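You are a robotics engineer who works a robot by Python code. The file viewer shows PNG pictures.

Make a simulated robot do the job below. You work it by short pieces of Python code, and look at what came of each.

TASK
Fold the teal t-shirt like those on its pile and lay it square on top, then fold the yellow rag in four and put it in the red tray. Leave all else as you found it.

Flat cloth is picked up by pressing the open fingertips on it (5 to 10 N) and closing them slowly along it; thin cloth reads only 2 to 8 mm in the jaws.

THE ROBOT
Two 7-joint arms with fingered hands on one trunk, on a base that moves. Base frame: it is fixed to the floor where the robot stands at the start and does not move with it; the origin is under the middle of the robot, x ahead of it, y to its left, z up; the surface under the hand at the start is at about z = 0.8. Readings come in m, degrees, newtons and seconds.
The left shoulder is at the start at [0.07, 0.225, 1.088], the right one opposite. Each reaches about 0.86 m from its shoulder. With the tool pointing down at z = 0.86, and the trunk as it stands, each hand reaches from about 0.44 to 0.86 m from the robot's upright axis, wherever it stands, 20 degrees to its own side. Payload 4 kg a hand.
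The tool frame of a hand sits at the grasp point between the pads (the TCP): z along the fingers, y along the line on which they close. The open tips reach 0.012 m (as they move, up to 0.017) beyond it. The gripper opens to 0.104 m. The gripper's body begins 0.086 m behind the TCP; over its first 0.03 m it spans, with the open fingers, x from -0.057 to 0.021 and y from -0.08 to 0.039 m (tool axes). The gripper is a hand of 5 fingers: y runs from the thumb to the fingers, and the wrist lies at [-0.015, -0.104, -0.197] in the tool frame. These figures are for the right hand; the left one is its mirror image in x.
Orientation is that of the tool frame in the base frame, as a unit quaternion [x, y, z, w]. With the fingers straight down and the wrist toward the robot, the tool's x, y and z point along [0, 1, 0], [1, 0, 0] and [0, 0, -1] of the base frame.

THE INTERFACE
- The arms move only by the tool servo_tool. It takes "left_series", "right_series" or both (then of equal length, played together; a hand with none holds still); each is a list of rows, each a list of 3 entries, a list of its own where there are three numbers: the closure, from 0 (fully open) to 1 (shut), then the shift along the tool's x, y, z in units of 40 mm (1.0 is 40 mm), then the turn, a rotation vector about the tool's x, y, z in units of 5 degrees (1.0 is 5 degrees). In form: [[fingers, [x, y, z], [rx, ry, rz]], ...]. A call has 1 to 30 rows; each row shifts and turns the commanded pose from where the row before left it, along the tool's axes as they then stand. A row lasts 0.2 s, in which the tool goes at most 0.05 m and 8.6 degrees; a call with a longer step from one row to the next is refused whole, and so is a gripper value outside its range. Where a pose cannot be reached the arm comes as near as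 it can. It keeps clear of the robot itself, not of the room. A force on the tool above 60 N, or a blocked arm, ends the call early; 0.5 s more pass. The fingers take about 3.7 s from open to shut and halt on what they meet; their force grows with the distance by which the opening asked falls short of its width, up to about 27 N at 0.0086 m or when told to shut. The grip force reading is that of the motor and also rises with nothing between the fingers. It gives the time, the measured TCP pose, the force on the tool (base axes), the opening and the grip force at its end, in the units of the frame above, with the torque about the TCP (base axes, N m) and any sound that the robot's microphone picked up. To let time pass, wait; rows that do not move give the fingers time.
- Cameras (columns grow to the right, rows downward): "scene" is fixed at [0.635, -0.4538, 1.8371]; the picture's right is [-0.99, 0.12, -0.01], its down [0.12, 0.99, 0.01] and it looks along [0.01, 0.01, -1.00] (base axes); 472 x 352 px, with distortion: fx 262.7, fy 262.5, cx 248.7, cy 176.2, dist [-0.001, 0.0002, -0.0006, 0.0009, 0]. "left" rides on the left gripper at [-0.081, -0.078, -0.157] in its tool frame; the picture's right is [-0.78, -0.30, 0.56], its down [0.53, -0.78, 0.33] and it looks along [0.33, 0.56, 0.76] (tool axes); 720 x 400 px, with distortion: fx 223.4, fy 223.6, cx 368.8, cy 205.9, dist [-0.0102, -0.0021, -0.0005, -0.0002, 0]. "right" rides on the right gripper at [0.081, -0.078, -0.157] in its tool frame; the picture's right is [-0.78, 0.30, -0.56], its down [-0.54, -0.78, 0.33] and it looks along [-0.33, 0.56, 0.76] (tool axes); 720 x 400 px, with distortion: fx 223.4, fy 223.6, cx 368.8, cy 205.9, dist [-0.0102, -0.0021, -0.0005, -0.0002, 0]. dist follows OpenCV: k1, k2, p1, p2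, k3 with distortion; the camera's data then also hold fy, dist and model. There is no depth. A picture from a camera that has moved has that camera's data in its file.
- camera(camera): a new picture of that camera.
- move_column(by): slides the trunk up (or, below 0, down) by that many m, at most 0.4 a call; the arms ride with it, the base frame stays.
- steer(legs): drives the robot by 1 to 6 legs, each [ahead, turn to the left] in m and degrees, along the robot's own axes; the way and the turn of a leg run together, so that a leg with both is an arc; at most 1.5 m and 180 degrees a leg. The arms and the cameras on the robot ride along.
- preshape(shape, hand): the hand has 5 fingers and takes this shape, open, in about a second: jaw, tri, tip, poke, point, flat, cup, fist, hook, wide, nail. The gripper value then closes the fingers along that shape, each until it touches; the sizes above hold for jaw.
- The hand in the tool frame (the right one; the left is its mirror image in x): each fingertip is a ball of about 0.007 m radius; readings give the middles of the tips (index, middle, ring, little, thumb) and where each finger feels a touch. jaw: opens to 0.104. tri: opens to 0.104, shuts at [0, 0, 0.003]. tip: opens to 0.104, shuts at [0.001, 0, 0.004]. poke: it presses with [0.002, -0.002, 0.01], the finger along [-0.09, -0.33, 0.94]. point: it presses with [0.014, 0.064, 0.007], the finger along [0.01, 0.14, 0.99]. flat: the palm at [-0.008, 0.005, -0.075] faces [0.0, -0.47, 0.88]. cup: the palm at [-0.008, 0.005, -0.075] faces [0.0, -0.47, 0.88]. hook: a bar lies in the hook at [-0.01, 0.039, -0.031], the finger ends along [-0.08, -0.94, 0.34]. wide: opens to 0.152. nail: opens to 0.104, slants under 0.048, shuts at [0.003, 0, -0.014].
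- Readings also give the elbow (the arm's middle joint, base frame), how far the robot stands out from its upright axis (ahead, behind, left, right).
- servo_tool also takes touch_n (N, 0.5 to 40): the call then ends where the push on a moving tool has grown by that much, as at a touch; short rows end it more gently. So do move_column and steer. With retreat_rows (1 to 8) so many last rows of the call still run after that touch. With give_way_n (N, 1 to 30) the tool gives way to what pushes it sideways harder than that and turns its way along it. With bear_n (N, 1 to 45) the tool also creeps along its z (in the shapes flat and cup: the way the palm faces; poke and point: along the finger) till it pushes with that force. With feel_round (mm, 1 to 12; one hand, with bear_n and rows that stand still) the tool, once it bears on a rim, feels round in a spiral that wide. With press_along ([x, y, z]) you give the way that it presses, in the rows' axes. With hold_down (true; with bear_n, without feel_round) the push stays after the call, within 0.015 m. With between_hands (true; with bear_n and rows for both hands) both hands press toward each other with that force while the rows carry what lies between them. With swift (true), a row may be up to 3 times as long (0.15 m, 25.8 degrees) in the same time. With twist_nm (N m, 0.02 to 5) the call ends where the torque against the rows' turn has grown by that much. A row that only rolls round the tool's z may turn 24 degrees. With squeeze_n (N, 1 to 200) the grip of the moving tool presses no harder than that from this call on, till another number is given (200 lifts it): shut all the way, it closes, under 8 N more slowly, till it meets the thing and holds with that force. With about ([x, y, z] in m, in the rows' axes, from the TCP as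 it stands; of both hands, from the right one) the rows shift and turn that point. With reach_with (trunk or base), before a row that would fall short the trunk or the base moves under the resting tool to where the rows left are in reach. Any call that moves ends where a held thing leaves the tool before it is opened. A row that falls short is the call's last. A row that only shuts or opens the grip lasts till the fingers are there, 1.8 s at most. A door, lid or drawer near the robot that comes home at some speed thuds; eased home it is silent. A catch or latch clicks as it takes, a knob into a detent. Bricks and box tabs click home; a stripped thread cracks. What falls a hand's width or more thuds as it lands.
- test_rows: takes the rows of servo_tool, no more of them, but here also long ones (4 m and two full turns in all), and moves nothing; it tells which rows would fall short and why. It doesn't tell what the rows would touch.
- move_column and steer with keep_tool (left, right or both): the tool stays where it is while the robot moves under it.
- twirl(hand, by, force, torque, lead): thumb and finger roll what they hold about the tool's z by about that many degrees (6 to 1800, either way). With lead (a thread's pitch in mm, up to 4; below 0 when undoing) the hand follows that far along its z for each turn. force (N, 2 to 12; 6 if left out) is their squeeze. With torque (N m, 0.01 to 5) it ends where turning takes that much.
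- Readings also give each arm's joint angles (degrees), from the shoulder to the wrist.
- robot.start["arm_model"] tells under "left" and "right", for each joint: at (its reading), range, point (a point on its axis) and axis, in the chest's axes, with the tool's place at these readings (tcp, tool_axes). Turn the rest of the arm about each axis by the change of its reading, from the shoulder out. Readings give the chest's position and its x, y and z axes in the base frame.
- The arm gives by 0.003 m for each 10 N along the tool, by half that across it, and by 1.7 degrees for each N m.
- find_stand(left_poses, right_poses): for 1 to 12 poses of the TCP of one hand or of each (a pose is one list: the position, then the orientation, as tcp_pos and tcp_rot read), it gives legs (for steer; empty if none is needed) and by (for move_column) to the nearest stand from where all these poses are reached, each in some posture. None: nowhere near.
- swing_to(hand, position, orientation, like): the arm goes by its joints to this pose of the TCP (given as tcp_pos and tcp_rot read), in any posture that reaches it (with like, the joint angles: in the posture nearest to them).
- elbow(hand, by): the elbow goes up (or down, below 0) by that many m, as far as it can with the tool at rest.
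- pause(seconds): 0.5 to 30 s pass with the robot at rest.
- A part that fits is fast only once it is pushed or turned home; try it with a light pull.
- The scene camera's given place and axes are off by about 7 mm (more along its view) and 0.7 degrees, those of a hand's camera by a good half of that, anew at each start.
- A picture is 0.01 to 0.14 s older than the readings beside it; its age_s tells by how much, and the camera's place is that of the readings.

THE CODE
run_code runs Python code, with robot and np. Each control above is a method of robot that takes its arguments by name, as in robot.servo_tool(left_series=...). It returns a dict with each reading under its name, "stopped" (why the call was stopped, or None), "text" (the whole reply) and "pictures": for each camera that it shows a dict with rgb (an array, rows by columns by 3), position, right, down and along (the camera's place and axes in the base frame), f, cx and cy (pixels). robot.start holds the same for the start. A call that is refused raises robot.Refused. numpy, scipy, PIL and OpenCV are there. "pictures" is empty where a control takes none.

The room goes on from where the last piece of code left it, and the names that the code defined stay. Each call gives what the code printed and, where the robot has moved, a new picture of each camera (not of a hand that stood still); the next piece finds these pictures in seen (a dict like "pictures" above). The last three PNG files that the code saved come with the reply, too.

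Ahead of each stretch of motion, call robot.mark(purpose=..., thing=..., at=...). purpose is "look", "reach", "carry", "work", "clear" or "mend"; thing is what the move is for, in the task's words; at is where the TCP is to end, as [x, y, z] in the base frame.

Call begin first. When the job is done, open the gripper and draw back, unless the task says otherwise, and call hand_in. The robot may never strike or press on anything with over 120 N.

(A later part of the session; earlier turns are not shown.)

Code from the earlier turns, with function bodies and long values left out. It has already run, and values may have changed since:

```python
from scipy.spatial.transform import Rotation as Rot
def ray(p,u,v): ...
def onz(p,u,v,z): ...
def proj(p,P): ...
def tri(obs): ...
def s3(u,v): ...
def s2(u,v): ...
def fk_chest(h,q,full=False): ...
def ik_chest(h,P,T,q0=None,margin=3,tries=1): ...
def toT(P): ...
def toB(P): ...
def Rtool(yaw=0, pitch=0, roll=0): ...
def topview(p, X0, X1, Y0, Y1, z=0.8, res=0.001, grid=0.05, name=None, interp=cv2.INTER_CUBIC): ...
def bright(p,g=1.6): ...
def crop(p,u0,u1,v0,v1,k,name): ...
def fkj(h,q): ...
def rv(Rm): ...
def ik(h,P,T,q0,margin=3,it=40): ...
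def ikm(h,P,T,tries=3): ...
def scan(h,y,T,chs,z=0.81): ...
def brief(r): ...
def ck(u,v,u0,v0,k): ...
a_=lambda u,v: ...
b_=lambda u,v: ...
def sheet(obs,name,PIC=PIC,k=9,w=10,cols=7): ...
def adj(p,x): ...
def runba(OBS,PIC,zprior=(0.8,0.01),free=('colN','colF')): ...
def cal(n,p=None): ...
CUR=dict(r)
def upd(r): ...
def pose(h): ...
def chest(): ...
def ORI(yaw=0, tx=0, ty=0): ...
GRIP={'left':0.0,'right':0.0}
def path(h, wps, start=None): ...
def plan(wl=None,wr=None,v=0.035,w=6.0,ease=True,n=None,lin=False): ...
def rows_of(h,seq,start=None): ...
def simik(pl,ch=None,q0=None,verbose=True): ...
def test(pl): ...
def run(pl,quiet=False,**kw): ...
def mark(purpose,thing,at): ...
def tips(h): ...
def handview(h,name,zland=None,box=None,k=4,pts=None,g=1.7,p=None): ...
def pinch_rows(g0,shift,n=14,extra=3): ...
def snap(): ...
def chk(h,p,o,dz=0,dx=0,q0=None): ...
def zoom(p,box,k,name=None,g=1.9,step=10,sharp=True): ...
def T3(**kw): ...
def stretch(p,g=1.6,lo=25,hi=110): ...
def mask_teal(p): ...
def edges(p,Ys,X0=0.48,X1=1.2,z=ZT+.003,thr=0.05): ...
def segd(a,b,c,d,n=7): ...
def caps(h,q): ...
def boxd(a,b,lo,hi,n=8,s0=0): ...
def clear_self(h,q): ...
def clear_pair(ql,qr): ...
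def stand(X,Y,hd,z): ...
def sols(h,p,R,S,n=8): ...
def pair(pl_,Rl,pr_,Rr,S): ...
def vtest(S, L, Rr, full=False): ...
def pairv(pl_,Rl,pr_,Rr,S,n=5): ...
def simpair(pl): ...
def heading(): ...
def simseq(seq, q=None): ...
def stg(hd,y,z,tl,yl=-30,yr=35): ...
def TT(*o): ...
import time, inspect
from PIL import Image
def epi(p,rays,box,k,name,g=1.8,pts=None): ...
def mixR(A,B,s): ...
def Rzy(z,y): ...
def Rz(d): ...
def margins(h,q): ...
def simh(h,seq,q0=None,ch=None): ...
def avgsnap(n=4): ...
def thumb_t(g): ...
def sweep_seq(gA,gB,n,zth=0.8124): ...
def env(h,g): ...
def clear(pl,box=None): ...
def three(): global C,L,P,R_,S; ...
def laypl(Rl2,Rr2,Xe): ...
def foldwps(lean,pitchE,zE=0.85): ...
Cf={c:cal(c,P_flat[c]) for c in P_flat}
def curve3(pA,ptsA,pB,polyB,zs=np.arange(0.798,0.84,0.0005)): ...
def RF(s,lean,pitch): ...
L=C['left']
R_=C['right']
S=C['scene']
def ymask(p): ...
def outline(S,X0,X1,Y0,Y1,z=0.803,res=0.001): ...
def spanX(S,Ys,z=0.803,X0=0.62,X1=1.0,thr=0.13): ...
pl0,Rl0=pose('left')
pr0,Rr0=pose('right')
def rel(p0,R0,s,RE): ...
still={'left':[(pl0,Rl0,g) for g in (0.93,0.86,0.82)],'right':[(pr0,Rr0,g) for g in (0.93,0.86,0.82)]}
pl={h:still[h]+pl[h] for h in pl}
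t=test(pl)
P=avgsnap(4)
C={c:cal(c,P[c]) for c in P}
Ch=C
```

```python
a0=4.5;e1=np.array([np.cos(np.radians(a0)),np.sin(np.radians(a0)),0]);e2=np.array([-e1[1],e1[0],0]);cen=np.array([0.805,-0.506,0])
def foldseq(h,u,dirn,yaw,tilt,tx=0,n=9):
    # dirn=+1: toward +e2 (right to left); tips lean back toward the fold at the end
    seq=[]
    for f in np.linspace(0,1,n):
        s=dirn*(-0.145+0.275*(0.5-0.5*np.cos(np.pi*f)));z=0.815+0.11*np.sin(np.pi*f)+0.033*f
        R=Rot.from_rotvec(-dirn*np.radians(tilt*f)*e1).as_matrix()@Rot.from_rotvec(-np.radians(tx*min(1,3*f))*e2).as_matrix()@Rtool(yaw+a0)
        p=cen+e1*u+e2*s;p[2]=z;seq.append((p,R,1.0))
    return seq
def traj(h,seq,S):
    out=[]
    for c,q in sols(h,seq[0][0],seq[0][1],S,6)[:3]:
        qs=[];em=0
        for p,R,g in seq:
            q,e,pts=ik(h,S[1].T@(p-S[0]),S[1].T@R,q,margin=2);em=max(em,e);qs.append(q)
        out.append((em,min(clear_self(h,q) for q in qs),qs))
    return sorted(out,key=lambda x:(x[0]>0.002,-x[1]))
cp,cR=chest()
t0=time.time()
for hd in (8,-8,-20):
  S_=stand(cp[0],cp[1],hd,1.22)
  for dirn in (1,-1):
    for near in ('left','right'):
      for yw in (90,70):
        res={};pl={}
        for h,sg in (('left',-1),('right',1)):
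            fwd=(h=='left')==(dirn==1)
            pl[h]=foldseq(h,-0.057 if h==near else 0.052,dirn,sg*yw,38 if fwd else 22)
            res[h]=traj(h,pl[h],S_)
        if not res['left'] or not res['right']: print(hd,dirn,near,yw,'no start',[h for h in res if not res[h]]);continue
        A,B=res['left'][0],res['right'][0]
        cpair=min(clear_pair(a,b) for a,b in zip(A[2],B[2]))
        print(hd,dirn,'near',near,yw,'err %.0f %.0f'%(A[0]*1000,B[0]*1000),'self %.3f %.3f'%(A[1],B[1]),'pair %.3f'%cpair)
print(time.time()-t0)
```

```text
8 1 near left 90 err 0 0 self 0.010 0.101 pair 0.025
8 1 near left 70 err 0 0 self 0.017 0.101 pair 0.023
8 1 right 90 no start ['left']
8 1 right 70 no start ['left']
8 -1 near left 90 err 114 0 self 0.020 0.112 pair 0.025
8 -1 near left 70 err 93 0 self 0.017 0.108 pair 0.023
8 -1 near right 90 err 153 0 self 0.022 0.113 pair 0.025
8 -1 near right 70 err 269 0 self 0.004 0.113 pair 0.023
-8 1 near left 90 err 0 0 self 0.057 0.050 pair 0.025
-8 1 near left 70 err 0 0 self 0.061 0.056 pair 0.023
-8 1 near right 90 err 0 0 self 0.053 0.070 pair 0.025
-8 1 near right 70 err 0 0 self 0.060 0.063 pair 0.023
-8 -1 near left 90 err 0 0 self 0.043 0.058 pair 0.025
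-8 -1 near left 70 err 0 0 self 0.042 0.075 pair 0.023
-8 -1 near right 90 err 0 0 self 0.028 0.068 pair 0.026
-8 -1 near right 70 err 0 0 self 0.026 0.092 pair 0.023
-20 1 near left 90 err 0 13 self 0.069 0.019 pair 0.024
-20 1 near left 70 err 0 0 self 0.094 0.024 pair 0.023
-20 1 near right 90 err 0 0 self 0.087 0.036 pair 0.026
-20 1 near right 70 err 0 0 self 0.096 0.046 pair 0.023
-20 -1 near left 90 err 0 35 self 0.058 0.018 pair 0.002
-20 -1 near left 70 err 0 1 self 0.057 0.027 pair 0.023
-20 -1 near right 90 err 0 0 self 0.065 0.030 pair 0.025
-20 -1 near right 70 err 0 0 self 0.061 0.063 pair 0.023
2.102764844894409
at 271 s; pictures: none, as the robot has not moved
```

```python
L=Ch['left'];R_=Ch['right'];S=Ch['scene']
print('NR',toT(onz(R_,301,300.5,0.802)),'mid',toT(onz(R_,318,262,0.805)),'FR',TT((R_,337.5,213),(L,572,141)),'NL',toT(onz(L,439,313,0.802)),toT(onz(L,449,316,0.803)),'FL',TT((L,389.5,229),(R_,124,143)))
NR=np.array([0.7395,-0.6765,0]);FR=np.array([0.897,-0.667,0])
er=(FR-NR)/np.linalg.norm(FR-NR);ei=np.array([-er[1],er[0],0]);ar=np.degrees(np.arctan2(er[1],er[0]));print(ar)
g2=0.58;half=0.0295
def pinchpose(u,yaw,pitch,z,inner=0.04):
    p=NR+er*u+ei*(inner-half);p[2]=z;return p,Rtool(yaw,pitch)
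pL,RL=pinchpose(0.021,ar-84,-2.5,0.8145);pR,RR=pinchpose(0.130,ar+88,4,0.8145)
pl0,Rl0=pose('left');pr0,Rr0=pose('right');up=np.array([0,0,1.])
wl=[((0.745,-0.43,0.915),mixR(Rl0,RL,0.45),0.6),((0.757,-0.59,0.895),mixR(Rl0,RL,0.9),g2),(pL+up*0.035,RL,g2)]
wr=[((0.81,-0.70,0.915),mixR(Rr0,RR,0.5),0.6),((0.865,-0.665,0.89),mixR(Rr0,RR,0.93),g2),(pR+up*0.035,RR,g2)]
pl=plan(wl=wl,wr=wr,v=0.035,w=6.5)
def simboth(pl,q0=None,ch=None):
    cp_,cR_=chest() if ch is None else ch;Q={}
    for h,seq in pl.items():
        q=np.array(CUR[h+'_joint angles'] if q0 is None else q0[h],float);qs=[];em=0
        for p,R,g in seq:
            q,e,pts=ik(h,cR_.T@(p-cp_),cR_.T@R,q,margin=1);em=max(em,e);qs.append(q)
        Q[h]=qs;print(h,'err %.1f'%(em*1000),'q',np.round(q),'self %.3f'%min(clear_self(h,x) for x in qs),'mg %.0f'%min(margins(h,x) for x in qs))
    if len(Q)==2: print('pair',np.round([clear_pair(a,b) for a,b in zip(Q['left'],Q['right'])],3))
    return {h:v[-1] for h,v in Q.items()}
qe=simboth(pl);t=test(pl)
```

```text
NR [ 0.7407 -0.6769  0.802 ] mid [ 0.7957 -0.6741  0.805 ] FR (array([ 0.894 , -0.6664,  0.8158]), array([0.0009, 0.0009])) NL [ 0.7122 -0.3405  0.802 ] [ 0.7052 -0.3481  0.803 ] FL (array([ 0.8635, -0.3277,  0.8095]), array([0.002, 0.002]))
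3.4517539082220505
left err 0.3 q [  74.  -22. -105.   59.   86.  -41.   -7.] self 0.019 mg 1
right err 9.0 q [  97.   55. -137.   80.  -20.   47.   76.] self 0.113 mg 1
pair [0.318 0.315 0.309 0.302 0.294 0.285 0.277 0.254 0.229 0.2   0.17  0.139
 0.109 0.082 0.059 0.042 0.031 0.027 0.026]
left hand would fall short: row 18 (row 18: the arm would meet the robot's body; short by 0.008 m and 1.0 degrees; the last pose is in reach with the trunk moved by -0.05 m; with reach_with the robot looks for a place from which the rows are in reach)
left fingertips at the last pose, as now bent (base frame): [[0.668, -0.778, 0.845], [0.685, -0.777, 0.845], [0.702, -0.778, 0.849], [0.716, -0.78, 0.861], [0.671, -0.724, 0.848]]
right fingertips at the last pose, as now bent (base frame): [[0.779, -0.733, 0.846], [0.796, -0.734, 0.847], [0.813, -0.736, 0.851], [0.828, -0.736, 0.863], [0.78, -0.786, 0.844]]
at 271 s; pictures: scene
```

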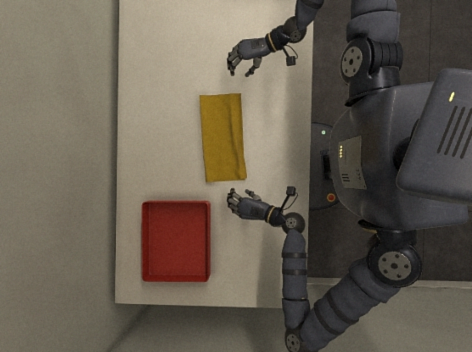

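```python
def turned(h,d):
    p,R=pose(h);c=chest()[0].copy();c[2]=0;return c+Rz(d)@(p-c),Rz(d)@R
def dense(start,wps,n=8):
    seq=[];prev=start
    for w in wps:
        for s in np.linspace(0,1,n+1)[1:]: seq.append((np.array(prev[0])+(np.array(w[0])-np.array(prev[0]))*s,mixR(prev[1],w[1],s),w[2]))
        prev=w
    return seq
def fold2(p0,R0,tilt,pE):
    RE=Rot.from_rotvec(-np.radians(tilt)*er).as_matrix()@R0;d=pE-p0;d[2]=0
    W=[]
    for f,z,k in ((0.04,0.85,0.05),(0.25,0.905,0.25),(0.55,0.928,0.55),(0.82,0.902,0.85),(1.0,pE[2],1.0)):
        p=p0+d*f;p[2]=z;W.append((p,mixR(R0,RE,k),1.0))
    return W
cp,cR=chest()
for d in (-12,-16):
    S_=stand(cp[0],cp[1],8+d,1.22)
    sl,sr=turned('left',d),turned('right',d)
    A={'left':dense(sl,[((0.755,-0.55,0.905),mixR(sl[1],RL,0.7),g2),(pL+up*0.035,RL,g2),(pL,RL,g2)],6),
       'right':dense(sr,[((0.80,-0.72,0.91),mixR(sr[1],RR,0.7),g2),(pR+up*0.035,RR,g2),(pR,RR,g2)],6)}
    print('turn',d);qe=simboth(A,ch=S_)
    B={'left':dense((pL,RL),fold2(pL,RL,38,pL+e2*0.275+up*0.033),3),'right':dense((pR,RR),fold2(pR,RR,25,pR+e2*0.275+up*0.033),3)}
    qe=simboth(B,q0=qe,ch=S_);clear(B)
```

```text
turn -12
left err 2.9 q [  91.  -17. -133.   69.  103.  -16.    8.] self 0.023 mg 1
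right err 16.2 q [ 54.  38. -63.  63. -75.  72.  95.] self 0.113 mg 1
pair [0.309 0.297 0.247 0.209 0.165 0.122 0.094 0.068 0.046 0.031 0.025 0.026
 0.026 0.026 0.026 0.026 0.026 0.026]
left err 0.3 q [  89.   39. -146.  105.   66.   36.    5.] self 0.031 mg 1
right err 0.2 q [  68.    4.  -83.   67. -104.   72.  146.] self 0.068 mg 26
pair [0.026 0.026 0.026 0.026 0.026 0.026 0.027 0.027 0.028 0.028 0.029 0.029
 0.029 0.03  0.03 ]
{'left': ('tray 0.063 at 14', 'lowest 0.815'), 'right': ('tray 0.060 at 14', 'lowest 0.814')}
turn -16
left err 0.2 q [  94.  -15. -138.   74.   98.  -11.   19.] self 0.033 mg 2
right err 1.2 q [ 59.  32. -70.  57. -72.  72.  93.] self 0.113 mg 1
pair [0.312 0.297 0.252 0.207 0.163 0.122 0.094 0.068 0.046 0.031 0.024 0.026
 0.026 0.026 0.026 0.026 0.026 0.026]
left err 0.3 q [  89.   45. -146.  108.   66.   35.    3.] self 0.036 mg 1
right err 0.3 q [ 71.  -2. -89.  62. -98.  69. 143.] self 0.058 mg 21
pair [0.026 0.026 0.026 0.026 0.026 0.026 0.027 0.027 0.028 0.028 0.029 0.029
 0.029 0.03  0.03 ]
{'left': ('tray 0.063 at 14', 'lowest 0.815'), 'right': ('tray 0.060 at 14', 'lowest 0.814')}
at 271 s; pictures: none, as the robot has not moved
```

```python
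mark('reach','yellow rag',turned('left',-16)[0])
r=upd(robot.steer(legs=[[0,-16]]));brief(r);print(chest()[0],heading())
pl0,Rl0=pose('left');pr0,Rr0=pose('right')
wl=[((0.752,-0.52,0.91),mixR(Rl0,RL,0.5),0.6),((0.758,-0.62,0.89),mixR(Rl0,RL,0.92),g2),(pL+up*0.035,RL,g2)]
wr=[((0.765,-0.76,0.92),mixR(Rr0,RR,0.5),0.6),((0.86,-0.68,0.89),mixR(Rr0,RR,0.92),g2),(pR+up*0.035,RR,g2)]
pl=plan(wl=wl,wr=wr,v=0.035,w=6.5)
qe=simboth(pl);t=test(pl);print(len(pl['left']))
```

```text
t 273.0 stopped None base [0.2712, -0.451, -14.9] chest [0.2724, -0.4508, 1.2208]
  left T [ 0.7448 -0.4183  0.9046] F [ 0.1 -1.2 -1.2] w 0.0382 gf 0.1 q [67.7, 47.7, -116.7, 135.0, -23.3, -66.0, 120.4]
  right T [ 0.6402 -0.8203  0.9054] F [-1.8  0.5 -0.6] w 0.0383 gf 0.1 q [20.1, 102.5, -80.7, 130.7, -67.3, -38.8, 164.2]
[ 0.3253 -0.4142  1.2208] -8.04103695301028
left err 0.8 q [  99.  -14. -135.   78.  100.  -13.   19.] self 0.028 mg 1
right err 6.4 q [  82.   34. -111.   62.  -38.   59.   85.] self 0.113 mg 1
pair [0.319 0.316 0.313 0.309 0.305 0.292 0.273 0.251 0.228 0.204 0.181 0.158
 0.136 0.114 0.093 0.074 0.056 0.042 0.031 0.026 0.026]
every row is in reach
left fingertips at the last pose, as now bent (base frame): [[0.668, -0.779, 0.844], [0.685, -0.778, 0.844], [0.702, -0.778, 0.848], [0.716, -0.78, 0.86], [0.672, -0.725, 0.848]]
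right fingertips at the last pose, as now bent (base frame): [[0.778, -0.733, 0.848], [0.795, -0.734, 0.848], [0.812, -0.736, 0.852], [0.827, -0.736, 0.864], [0.779, -0.786, 0.845]]
21
at 273 s; pictures: scene, right, left
```

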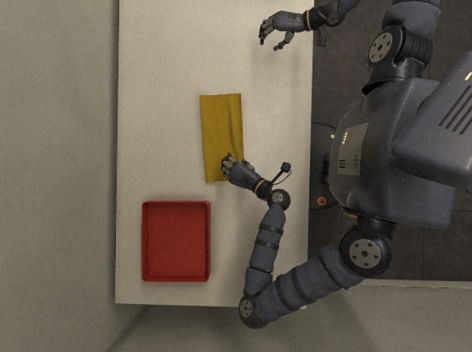

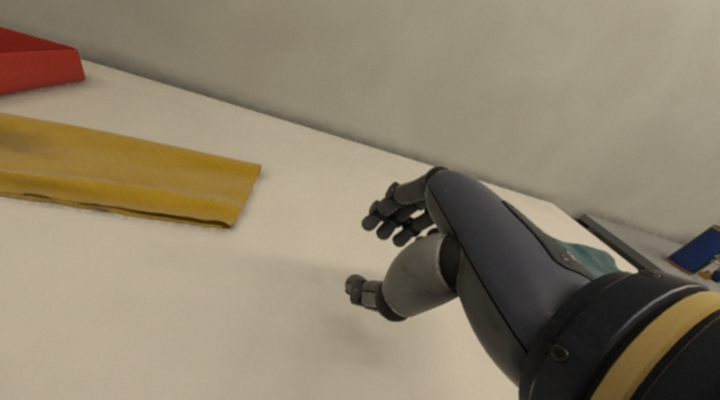

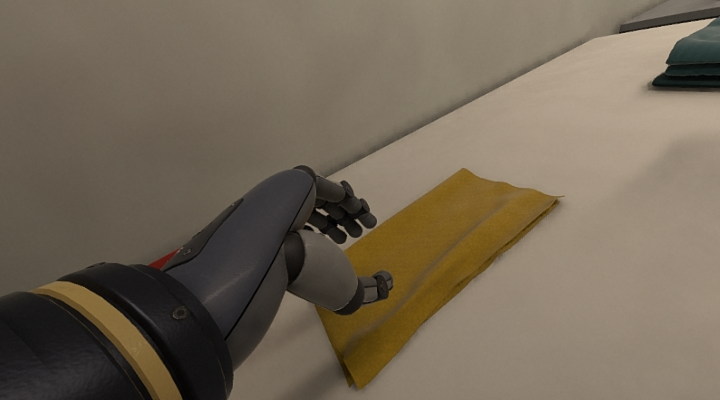

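```python
mark('reach','yellow rag',pL)
r=run(pl)
P=avgsnap(3);C={c:cal(c,P[c]) for c in P};L=C['left'];R_=C['right'];S=C['scene']
ref=[(0.7405,-0.6768,0.803),(0.894,-0.6664,0.815)]
handview('left','hl.png',zland=0.805,box=(300,480,170,350),k=5,p=P['left'],pts=ref)
handview('right','hr.png',zland=0.805,box=(250,430,170,350),k=5,p=P['right'],pts=ref)
print(tips('left'),tips('right'))
```

```text
t 280.8 stopped None base [0.2712, -0.451, -14.9] chest [0.2718, -0.4517, 1.2207]
  left T [ 0.7602 -0.6647  0.8491] F [-0.1  0.4 -0.5] w 0.0418 gf 0.1 q [97.7, -12.5, -133.6, 77.8, 96.7, -14.7, 20.1]
  right T [ 0.8684 -0.6583  0.85  ] F [-0.1  1.7  1.3] w 0.0418 gf 0.1 q [84.5, 33.0, -116.9, 62.3, -31.6, 57.1, 82.8]
[[ 0.7593 -0.6931  0.8437]
 [ 0.7758 -0.6901  0.8438]
 [ 0.7927 -0.6884  0.8478]
 [ 0.8074 -0.6889  0.8598]
 [ 0.755  -0.6358  0.8472]] [[ 0.8615 -0.6299  0.8479]
 [ 0.8793 -0.6299  0.848 ]
 [ 0.8955 -0.629   0.8529]
 [ 0.9117 -0.6273  0.8643]
 [ 0.8701 -0.687   0.8443]]
at 281 s; pictures: scene, right, left, hl.png, hr.png
```

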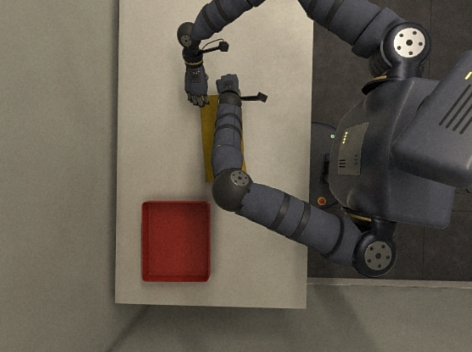

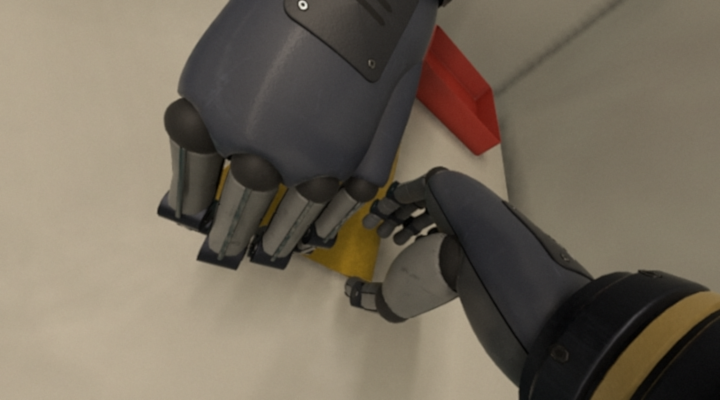

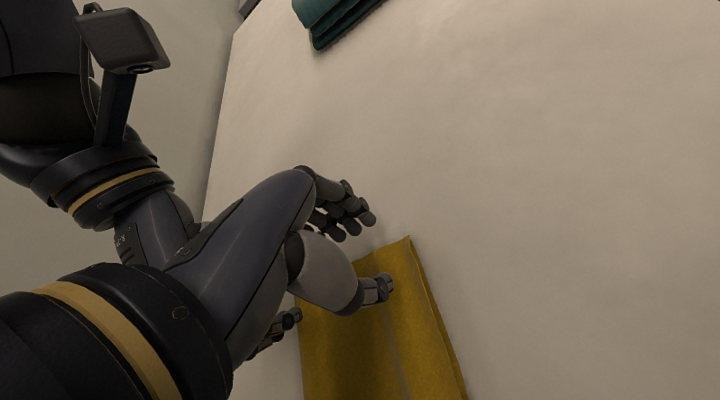

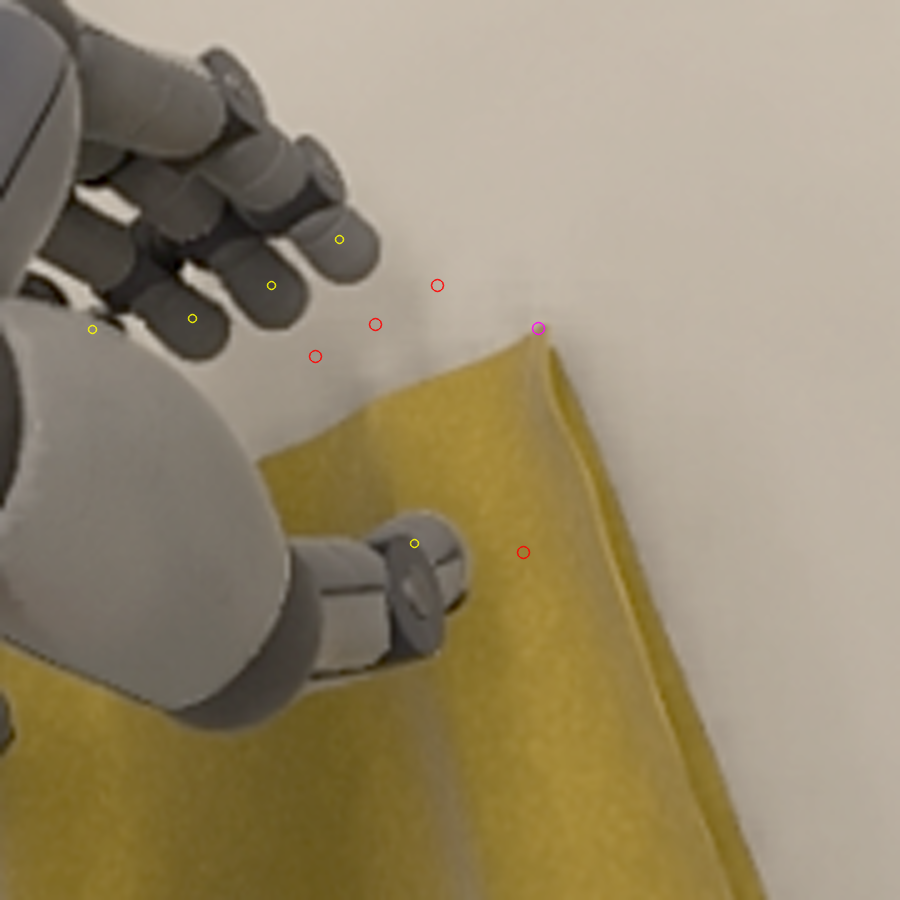

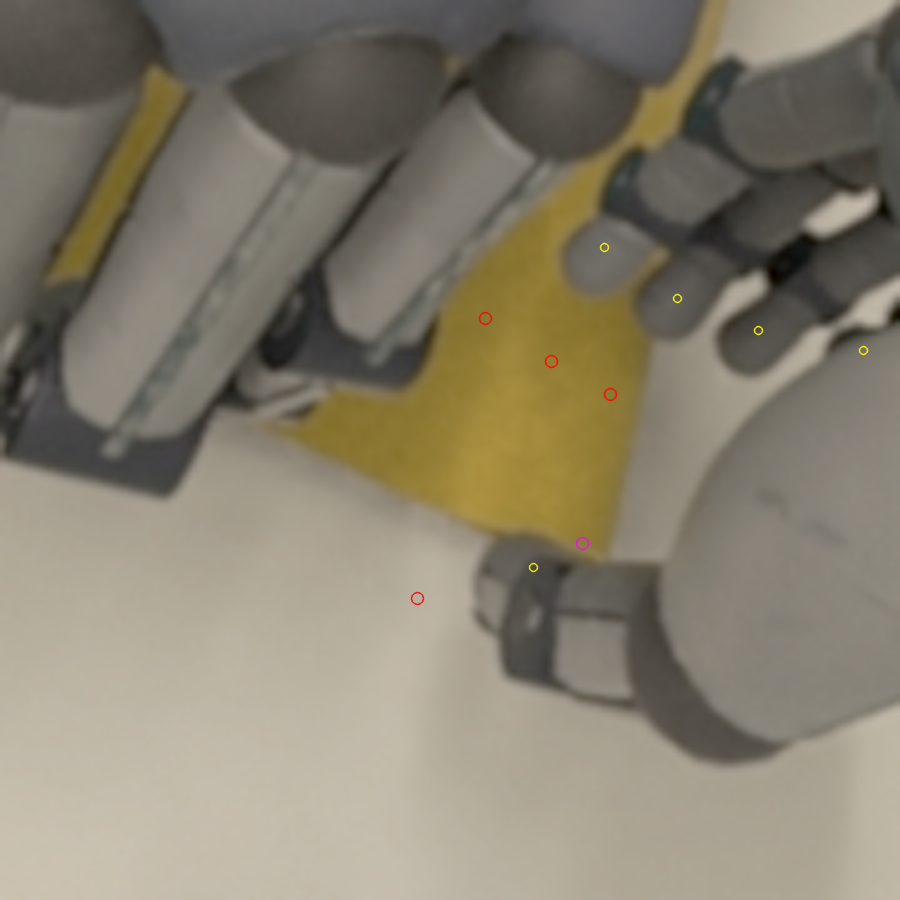

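```python
RL=Rtool(ar-84,-1.2);RR=Rtool(ar+88,2.6)
qL=pL+er*0.003;qL[2]=0.8155;qR=pR+er*0.001;qR[2]=0.8155
pl=plan(wl=[(qL,RL,g2)],wr=[(qR,RR,g2)],v=0.01)
mark('reach','yellow rag',qL)
r=run(pl)
m0={h:np.array(r[h+'_moment']) for h in ('left','right')}
st=[[g2,[0,0,0],[0,0,0]]]*4
r=upd(robot.servo_tool(left_series=st,right_series=st,bear_n=6));brief(r)
print(tips('left'),tips('right'))
print({h:np.round(toT(np.array(r[h+'_moment'])-m0[h]),3) for h in m0})
print(r['text'][:400])
P=avgsnap(2)
handview('left','hl.png',box=(300,480,170,350),k=5,p=P['left'])
handview('right','hr.png',box=(250,430,170,350),k=5,p=P['right']);
```

```text
t 282.5 stopped None base [0.2712, -0.451, -14.9] chest [0.2721, -0.4514, 1.2203]
  left T [ 0.7629 -0.6646  0.8158] F [ 0.   1.6 -0.3] w 0.0418 gf 0.1 q [88.4, -9.2, -128.3, 74.3, 85.0, -18.4, 20.6]
  right T [ 0.8702 -0.6582  0.8148] F [1.  1.1 2.3] w 0.0418 gf 0.0 q [80.8, 30.2, -117.2, 57.7, -32.1, 56.2, 80.9]
t 283.7 stopped None base [0.2712, -0.451, -14.9] chest [0.2712, -0.4506, 1.2204]
  left T [ 0.7626 -0.6648  0.8124] F [0.8 0.8 5.4] w 0.0434 gf 0.0 q [87.7, -9.2, -128.4, 73.8, 84.4, -17.9, 20.6]
  right T [ 0.87   -0.6576  0.814 ] F [1.  0.5 6.6] w 0.043 gf 0.1 q [80.6, 30.0, -117.2, 57.5, -32.2, 56.0, 80.9]
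[[ 0.7615 -0.6933  0.8077]
 [ 0.7782 -0.6923  0.8077]
 [ 0.7949 -0.6888  0.8119]
 [ 0.8095 -0.6893  0.8241]
 [ 0.7577 -0.6359  0.8098]] [[ 0.8632 -0.6293  0.811 ]
 [ 0.881  -0.6293  0.811 ]
 [ 0.8972 -0.6282  0.8159]
 [ 0.9134 -0.6262  0.8272]
 [ 0.8704 -0.6873  0.81  ]]
{'left': array([ 0.021, -0.169, -0.02 ]), 'right': array([-0.029, -0.014,  0.02 ])}
t: 283.7
left_tcp_pos: [0.6759, -0.7528, 0.8124]
left_tcp_rot: [1.0, 0.018, 0.002, -0.009]
left_ft_force: [0.9, 0.7, 5.4]
left_mean force: [0.3, 0.88, 3.68]
left_moment: [-0.37, -0.07, 0.07]
left_grip_width: 0.0434
left_grasp_force: 0.0
left_shape: jaw
left_fingertips: [[-0.0056, 0.028, 0.0042], [0.011, 0.0297, 0.0042], [0.0281, 0.0288, 0.0001], [0.0425, 0.0313, -0.0121], [-0.0003, -0.0293, 0.0031
at 284 s; pictures: scene, right, left, hl.png, hr.png
```

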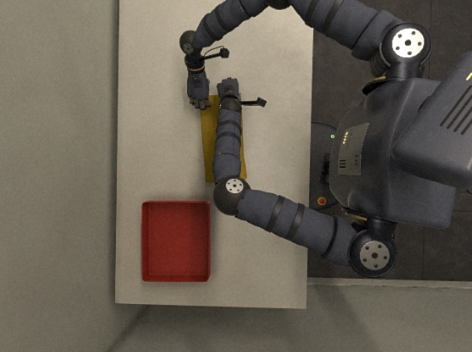

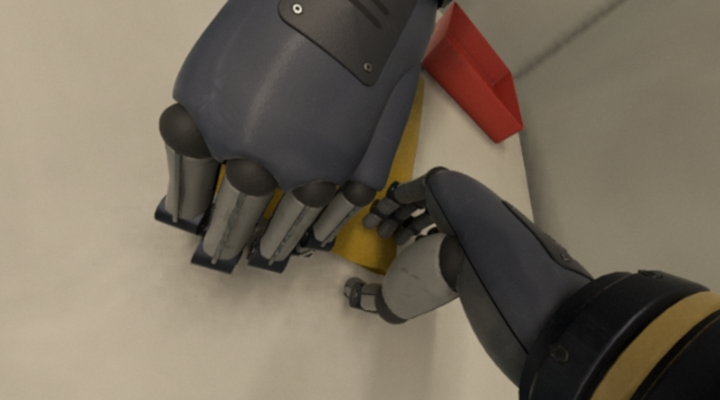

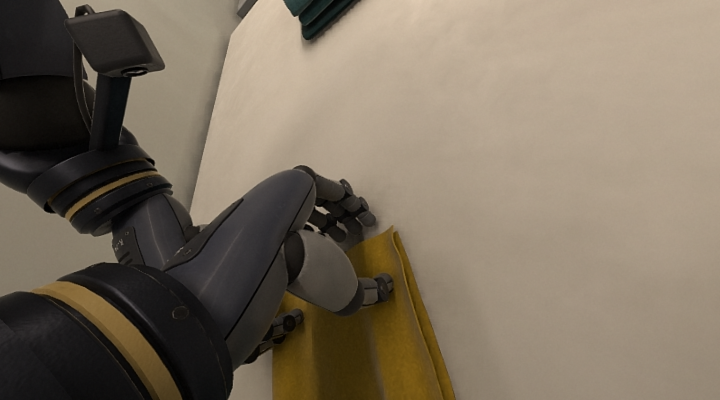

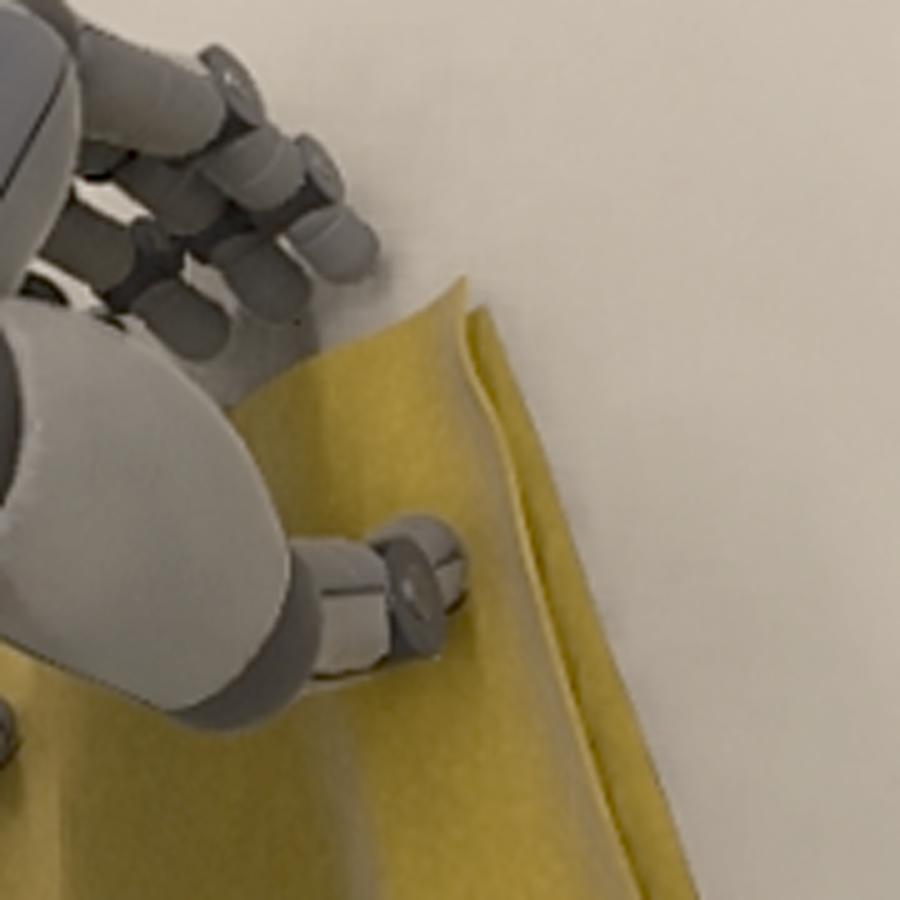

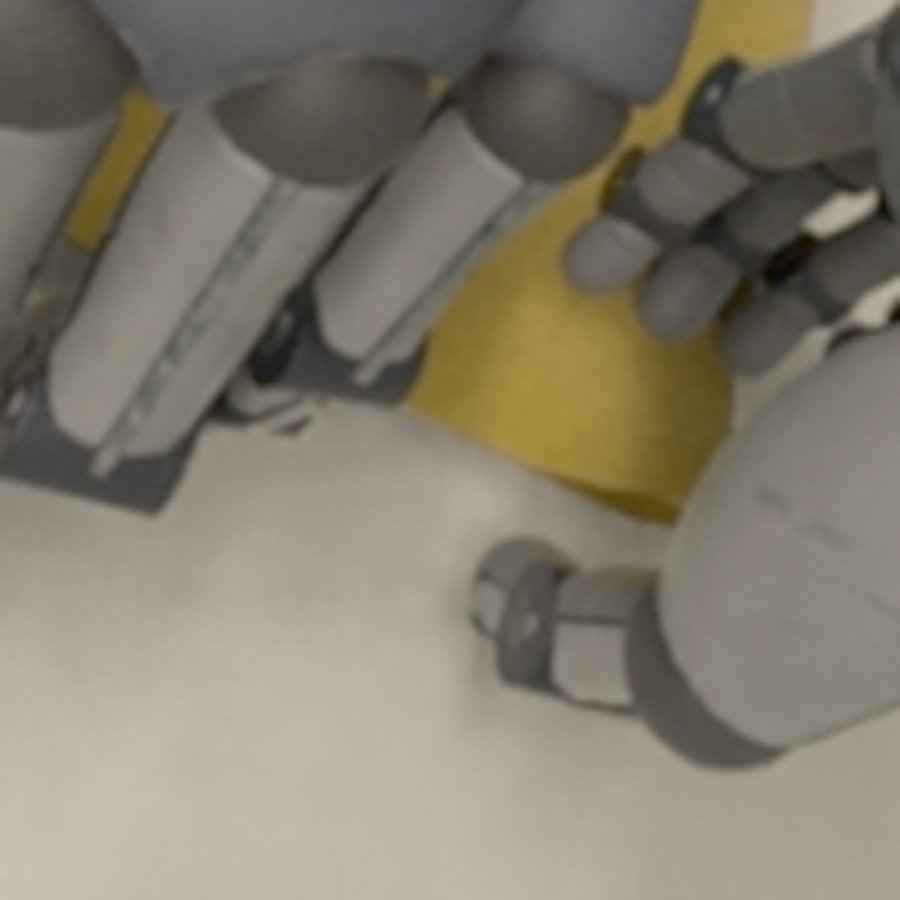

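```python
def prow(g,dy,dz,dp): return [float(g),[0,dy/0.04,dz/0.04],[-dp/5,0,0]]
n=11;gs=np.linspace(g2,1,n+1)[1:]
rl=[prow(g2,0,0,0)]*2+[prow(g,-0.019/n,0.0002 if i<5 else 0,0.5 if i<6 else 0) for i,g in enumerate(gs)]+[prow(1,0,0,0)]*3
rr=[prow(g2,0,0.0008,1.3)]*2+[prow(g,0.020/n,0.0004 if i<5 else 0,0.95 if i<7 else 0) for i,g in enumerate(gs)]+[prow(1,0,0,0)]*3
mark('work','yellow rag',pose('left')[0]+ei*0.019)
r=upd(robot.servo_tool(left_series=rl,right_series=rr,bear_n=6,squeeze_n=16));GRIP['left']=GRIP['right']=1.0;brief(r)
print(tips('left'),tips('right'))
P=avgsnap(3)
handview('left','hl.png',box=(300,480,170,350),k=5,p=P['left'])
handview('right','hr.png',box=(250,430,170,350),k=5,p=P['right']);
```

```text
t 287.4 stopped None base [0.2712, -0.451, -14.9] chest [0.2706, -0.4507, 1.2204]
  left T [ 0.7589 -0.6471  0.8112] F [ 1.1 -0.8  7.5] w 0.0097 gf 16.1 q [86.4, -3.8, -126.8, 79.7, 67.6, -16.5, 33.4]
  right T [ 0.8687 -0.6371  0.8119] F [-1.3  1.   6.2] w 0.0059 gf 16.0 q [75.1, 29.6, -110.9, 52.5, -26.2, 60.8, 73.9]
[[ 0.756  -0.6603  0.8088]
 [ 0.7716 -0.6556  0.8088]
 [ 0.787  -0.649   0.8112]
 [ 0.8021 -0.6478  0.8233]
 [ 0.7575 -0.6453  0.8125]] [[ 0.8611 -0.6266  0.8101]
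 [ 0.8789 -0.6285  0.8111]
 [ 0.897  -0.6314  0.8129]
 [ 0.9113 -0.6328  0.8247]
 [ 0.8659 -0.6399  0.8121]]
at 287 s; pictures: scene, right, left, hl.png, hr.png
```

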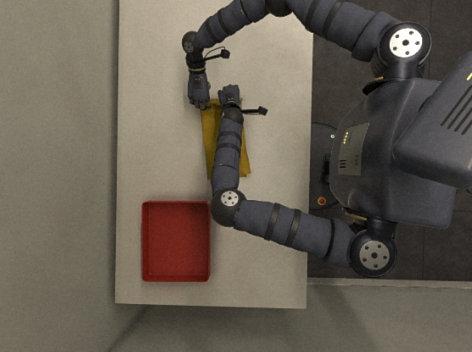

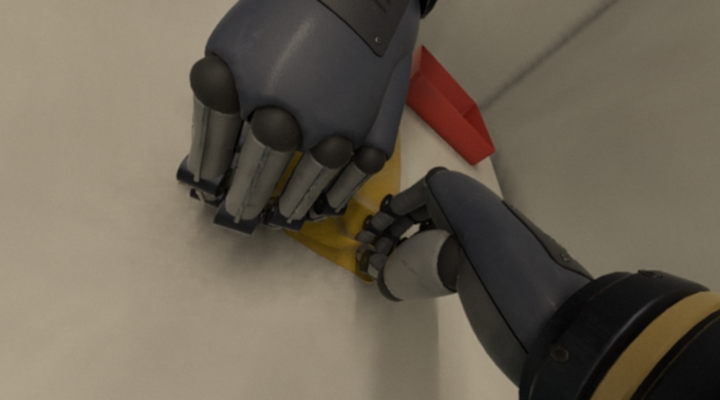

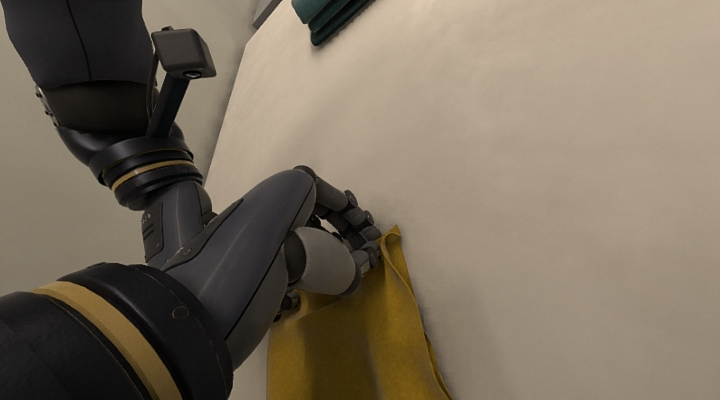

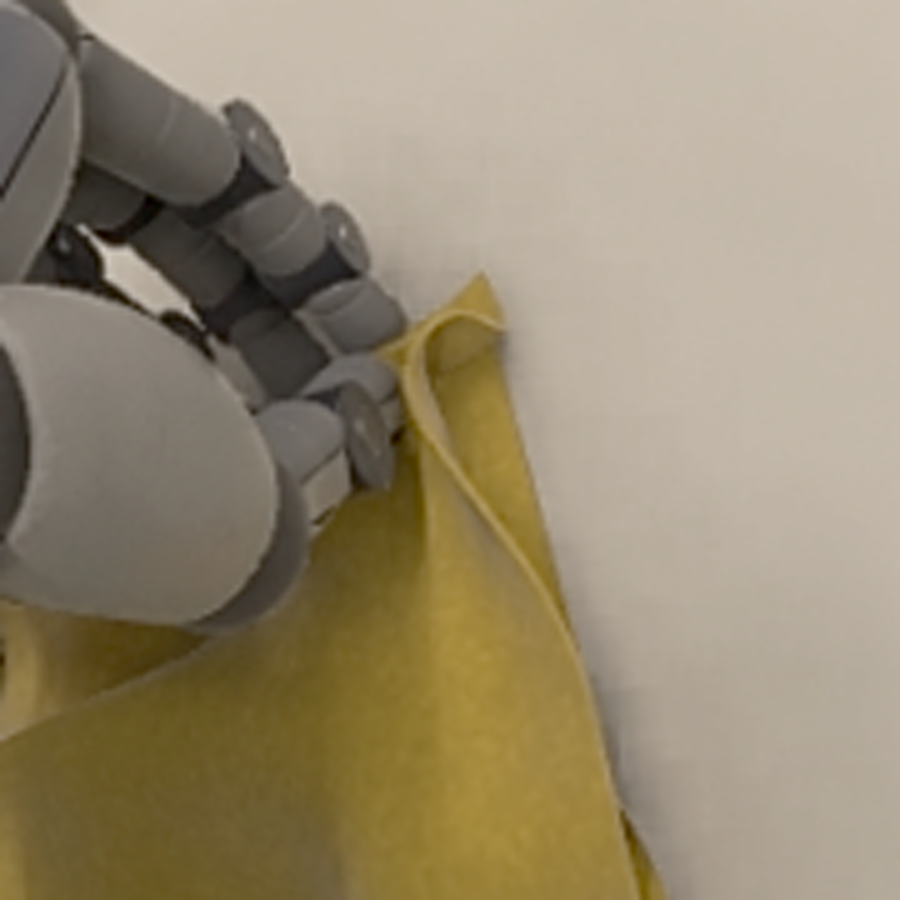

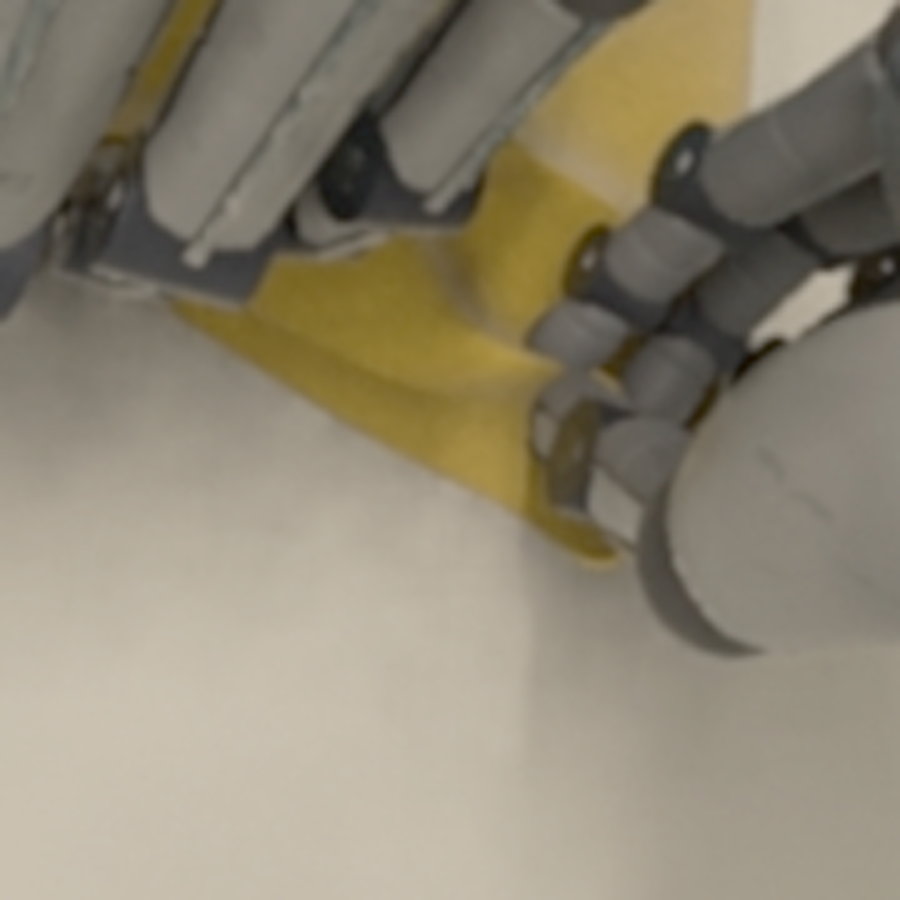

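```python
C={c:cal(c,P[c]) for c in P};L=C['left'];R_=C['right'];S=C['scene']
a=topview(bright(Ch['scene'],1.25),0.64,0.96,-0.74,-0.28,z=0.805,res=0.0005);b=topview(bright(S,1.25),0.64,0.96,-0.74,-0.28,z=0.805,res=0.0005)
Image.fromarray(np.vstack([a,b])).save('s.png')
zoom(L,(260,470,200,400),5,'zl.png',g=1.6);zoom(R_,(270,420,120,310),6,'zr.png',g=1.5);
```

```text
at 287 s; pictures: s.png, zl.png, zr.png
```

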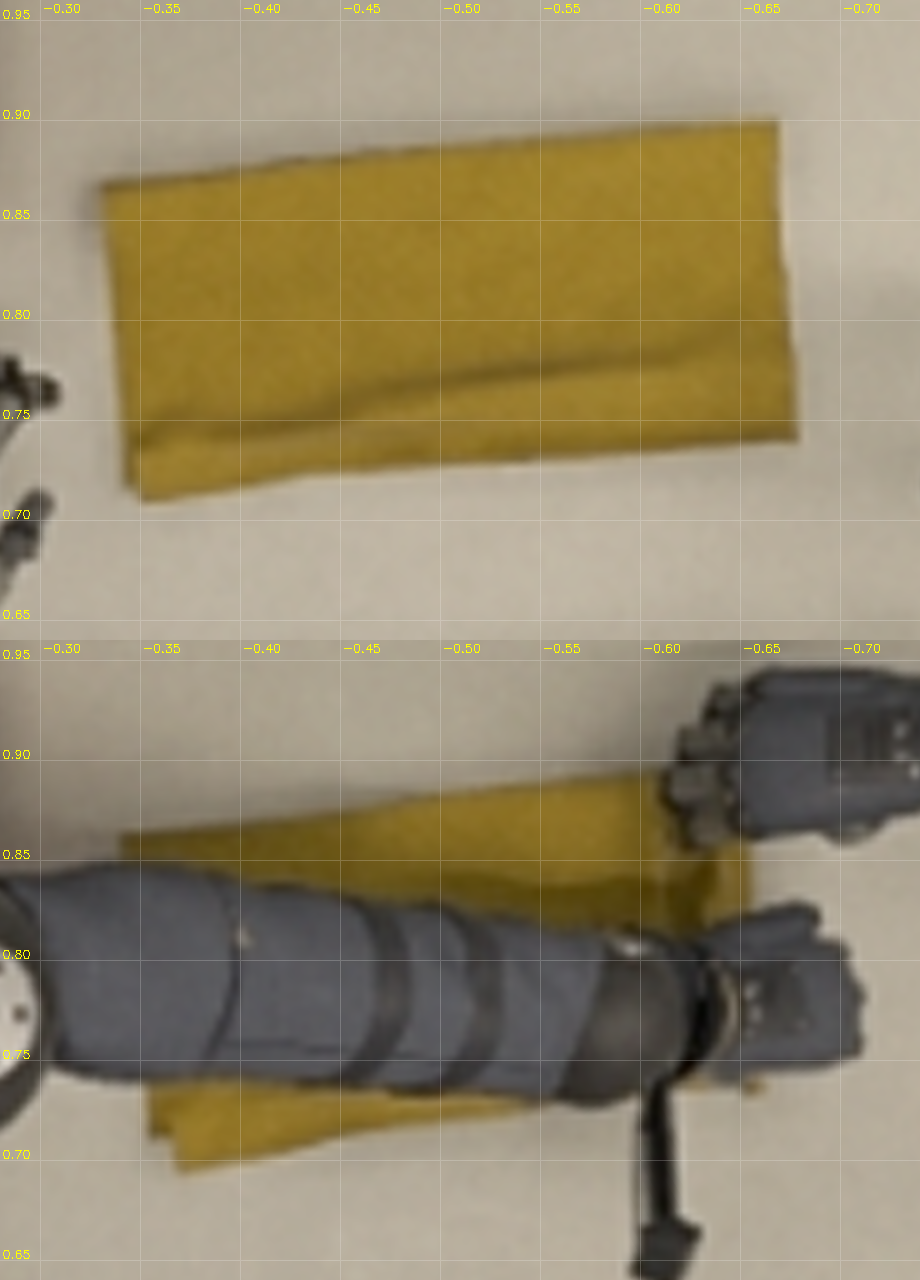

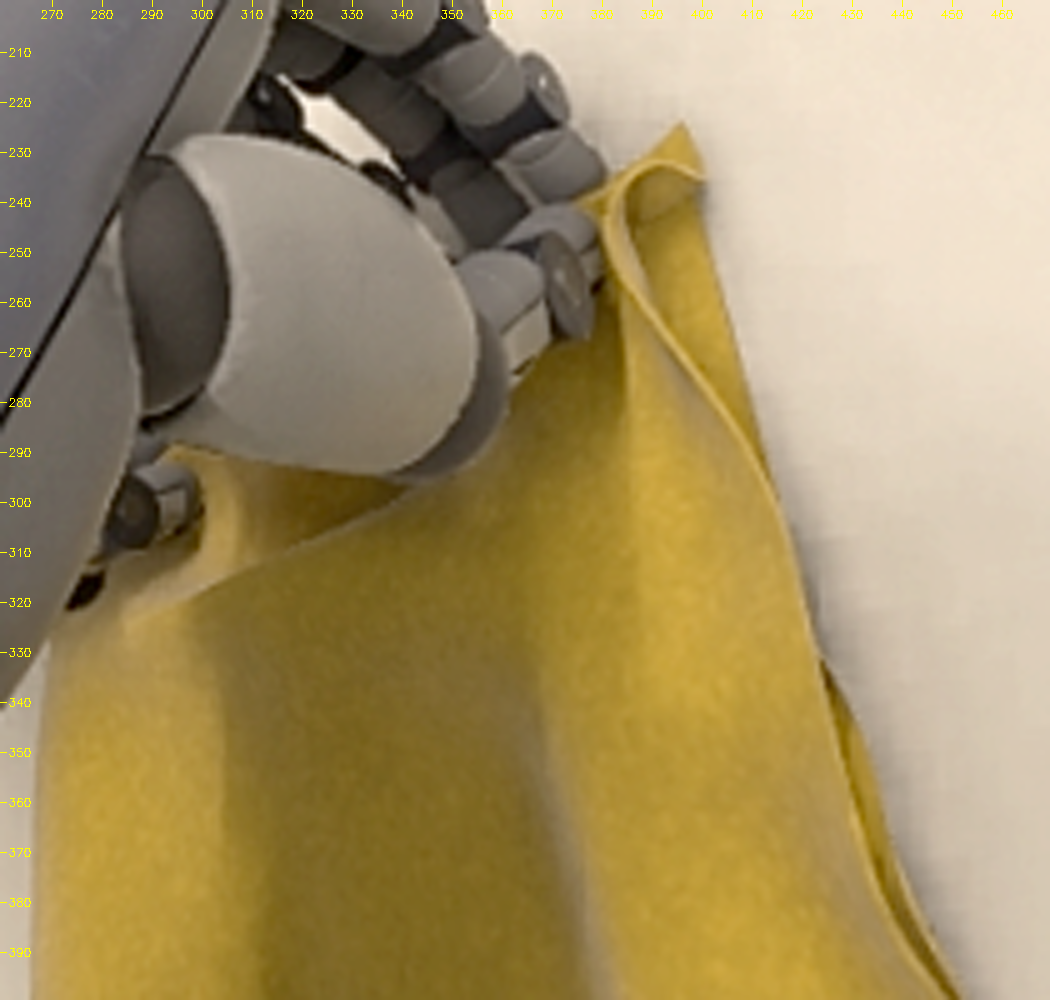

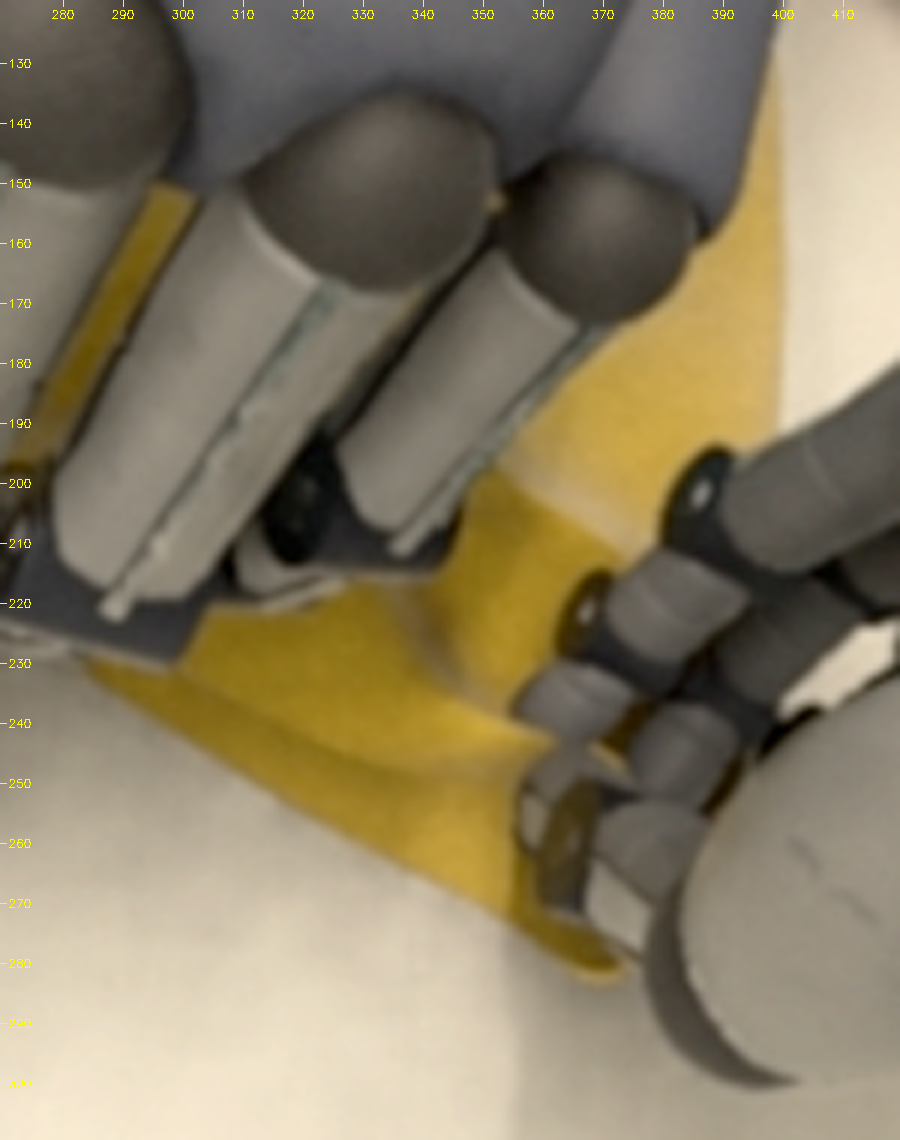

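```python
n=8;gs=np.linspace(1,0.62,n+1)[1:]
rl=[prow(g,0.030/n,0,-0.5) for g in gs];rr=[prow(g,-0.030/n,0,-0.7) for g in gs]
mark('mend','yellow rag',pose('left')[0]-ei*0.03)
r=upd(robot.servo_tool(left_series=rl,right_series=rr,bear_n=3));GRIP['left']=GRIP['right']=0.62;brief(r)
print(tips('left'),tips('right'))
P=avgsnap(3);C={c:cal(c,P[c]) for c in P};L=C['left'];R_=C['right'];S=C['scene']
topview(bright(S,1.25),0.64,0.96,-0.74,-0.28,z=0.805,res=0.0005,name='s.png')
zoom(L,(260,470,200,400),5,'zl.png',g=1.6);zoom(R_,(270,420,120,310),6,'zr.png',g=1.5);
```

```text
t 289.7 stopped None base [0.2712, -0.451, -14.9] chest [0.2714, -0.4509, 1.2202]
  left T [ 0.764  -0.6766  0.8124] F [0.2 2.5 5.3] w 0.0452 gf 0.1 q [86.3, -10.8, -126.6, 70.2, 89.0, -20.6, 15.2]
  right T [ 0.8699 -0.6689  0.8134] F [-1.3  2.2  0.7] w 0.0304 gf 8.9 q [78.1, 31.1, -114.0, 53.8, -30.0, 60.1, 76.4]
[[ 0.7621 -0.7053  0.8092]
 [ 0.779  -0.7012  0.8086]
 [ 0.7956 -0.7     0.8106]
 [ 0.8097 -0.6994  0.8239]
 [ 0.7587 -0.6455  0.8113]] [[ 0.8647 -0.6541  0.8125]
 [ 0.8807 -0.6492  0.8121]
 [ 0.8972 -0.648   0.8153]
 [ 0.9128 -0.6478  0.8276]
 [ 0.869  -0.6825  0.8122]]
at 290 s; pictures: scene, right, left, s.png, zl.png, zr.png
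```

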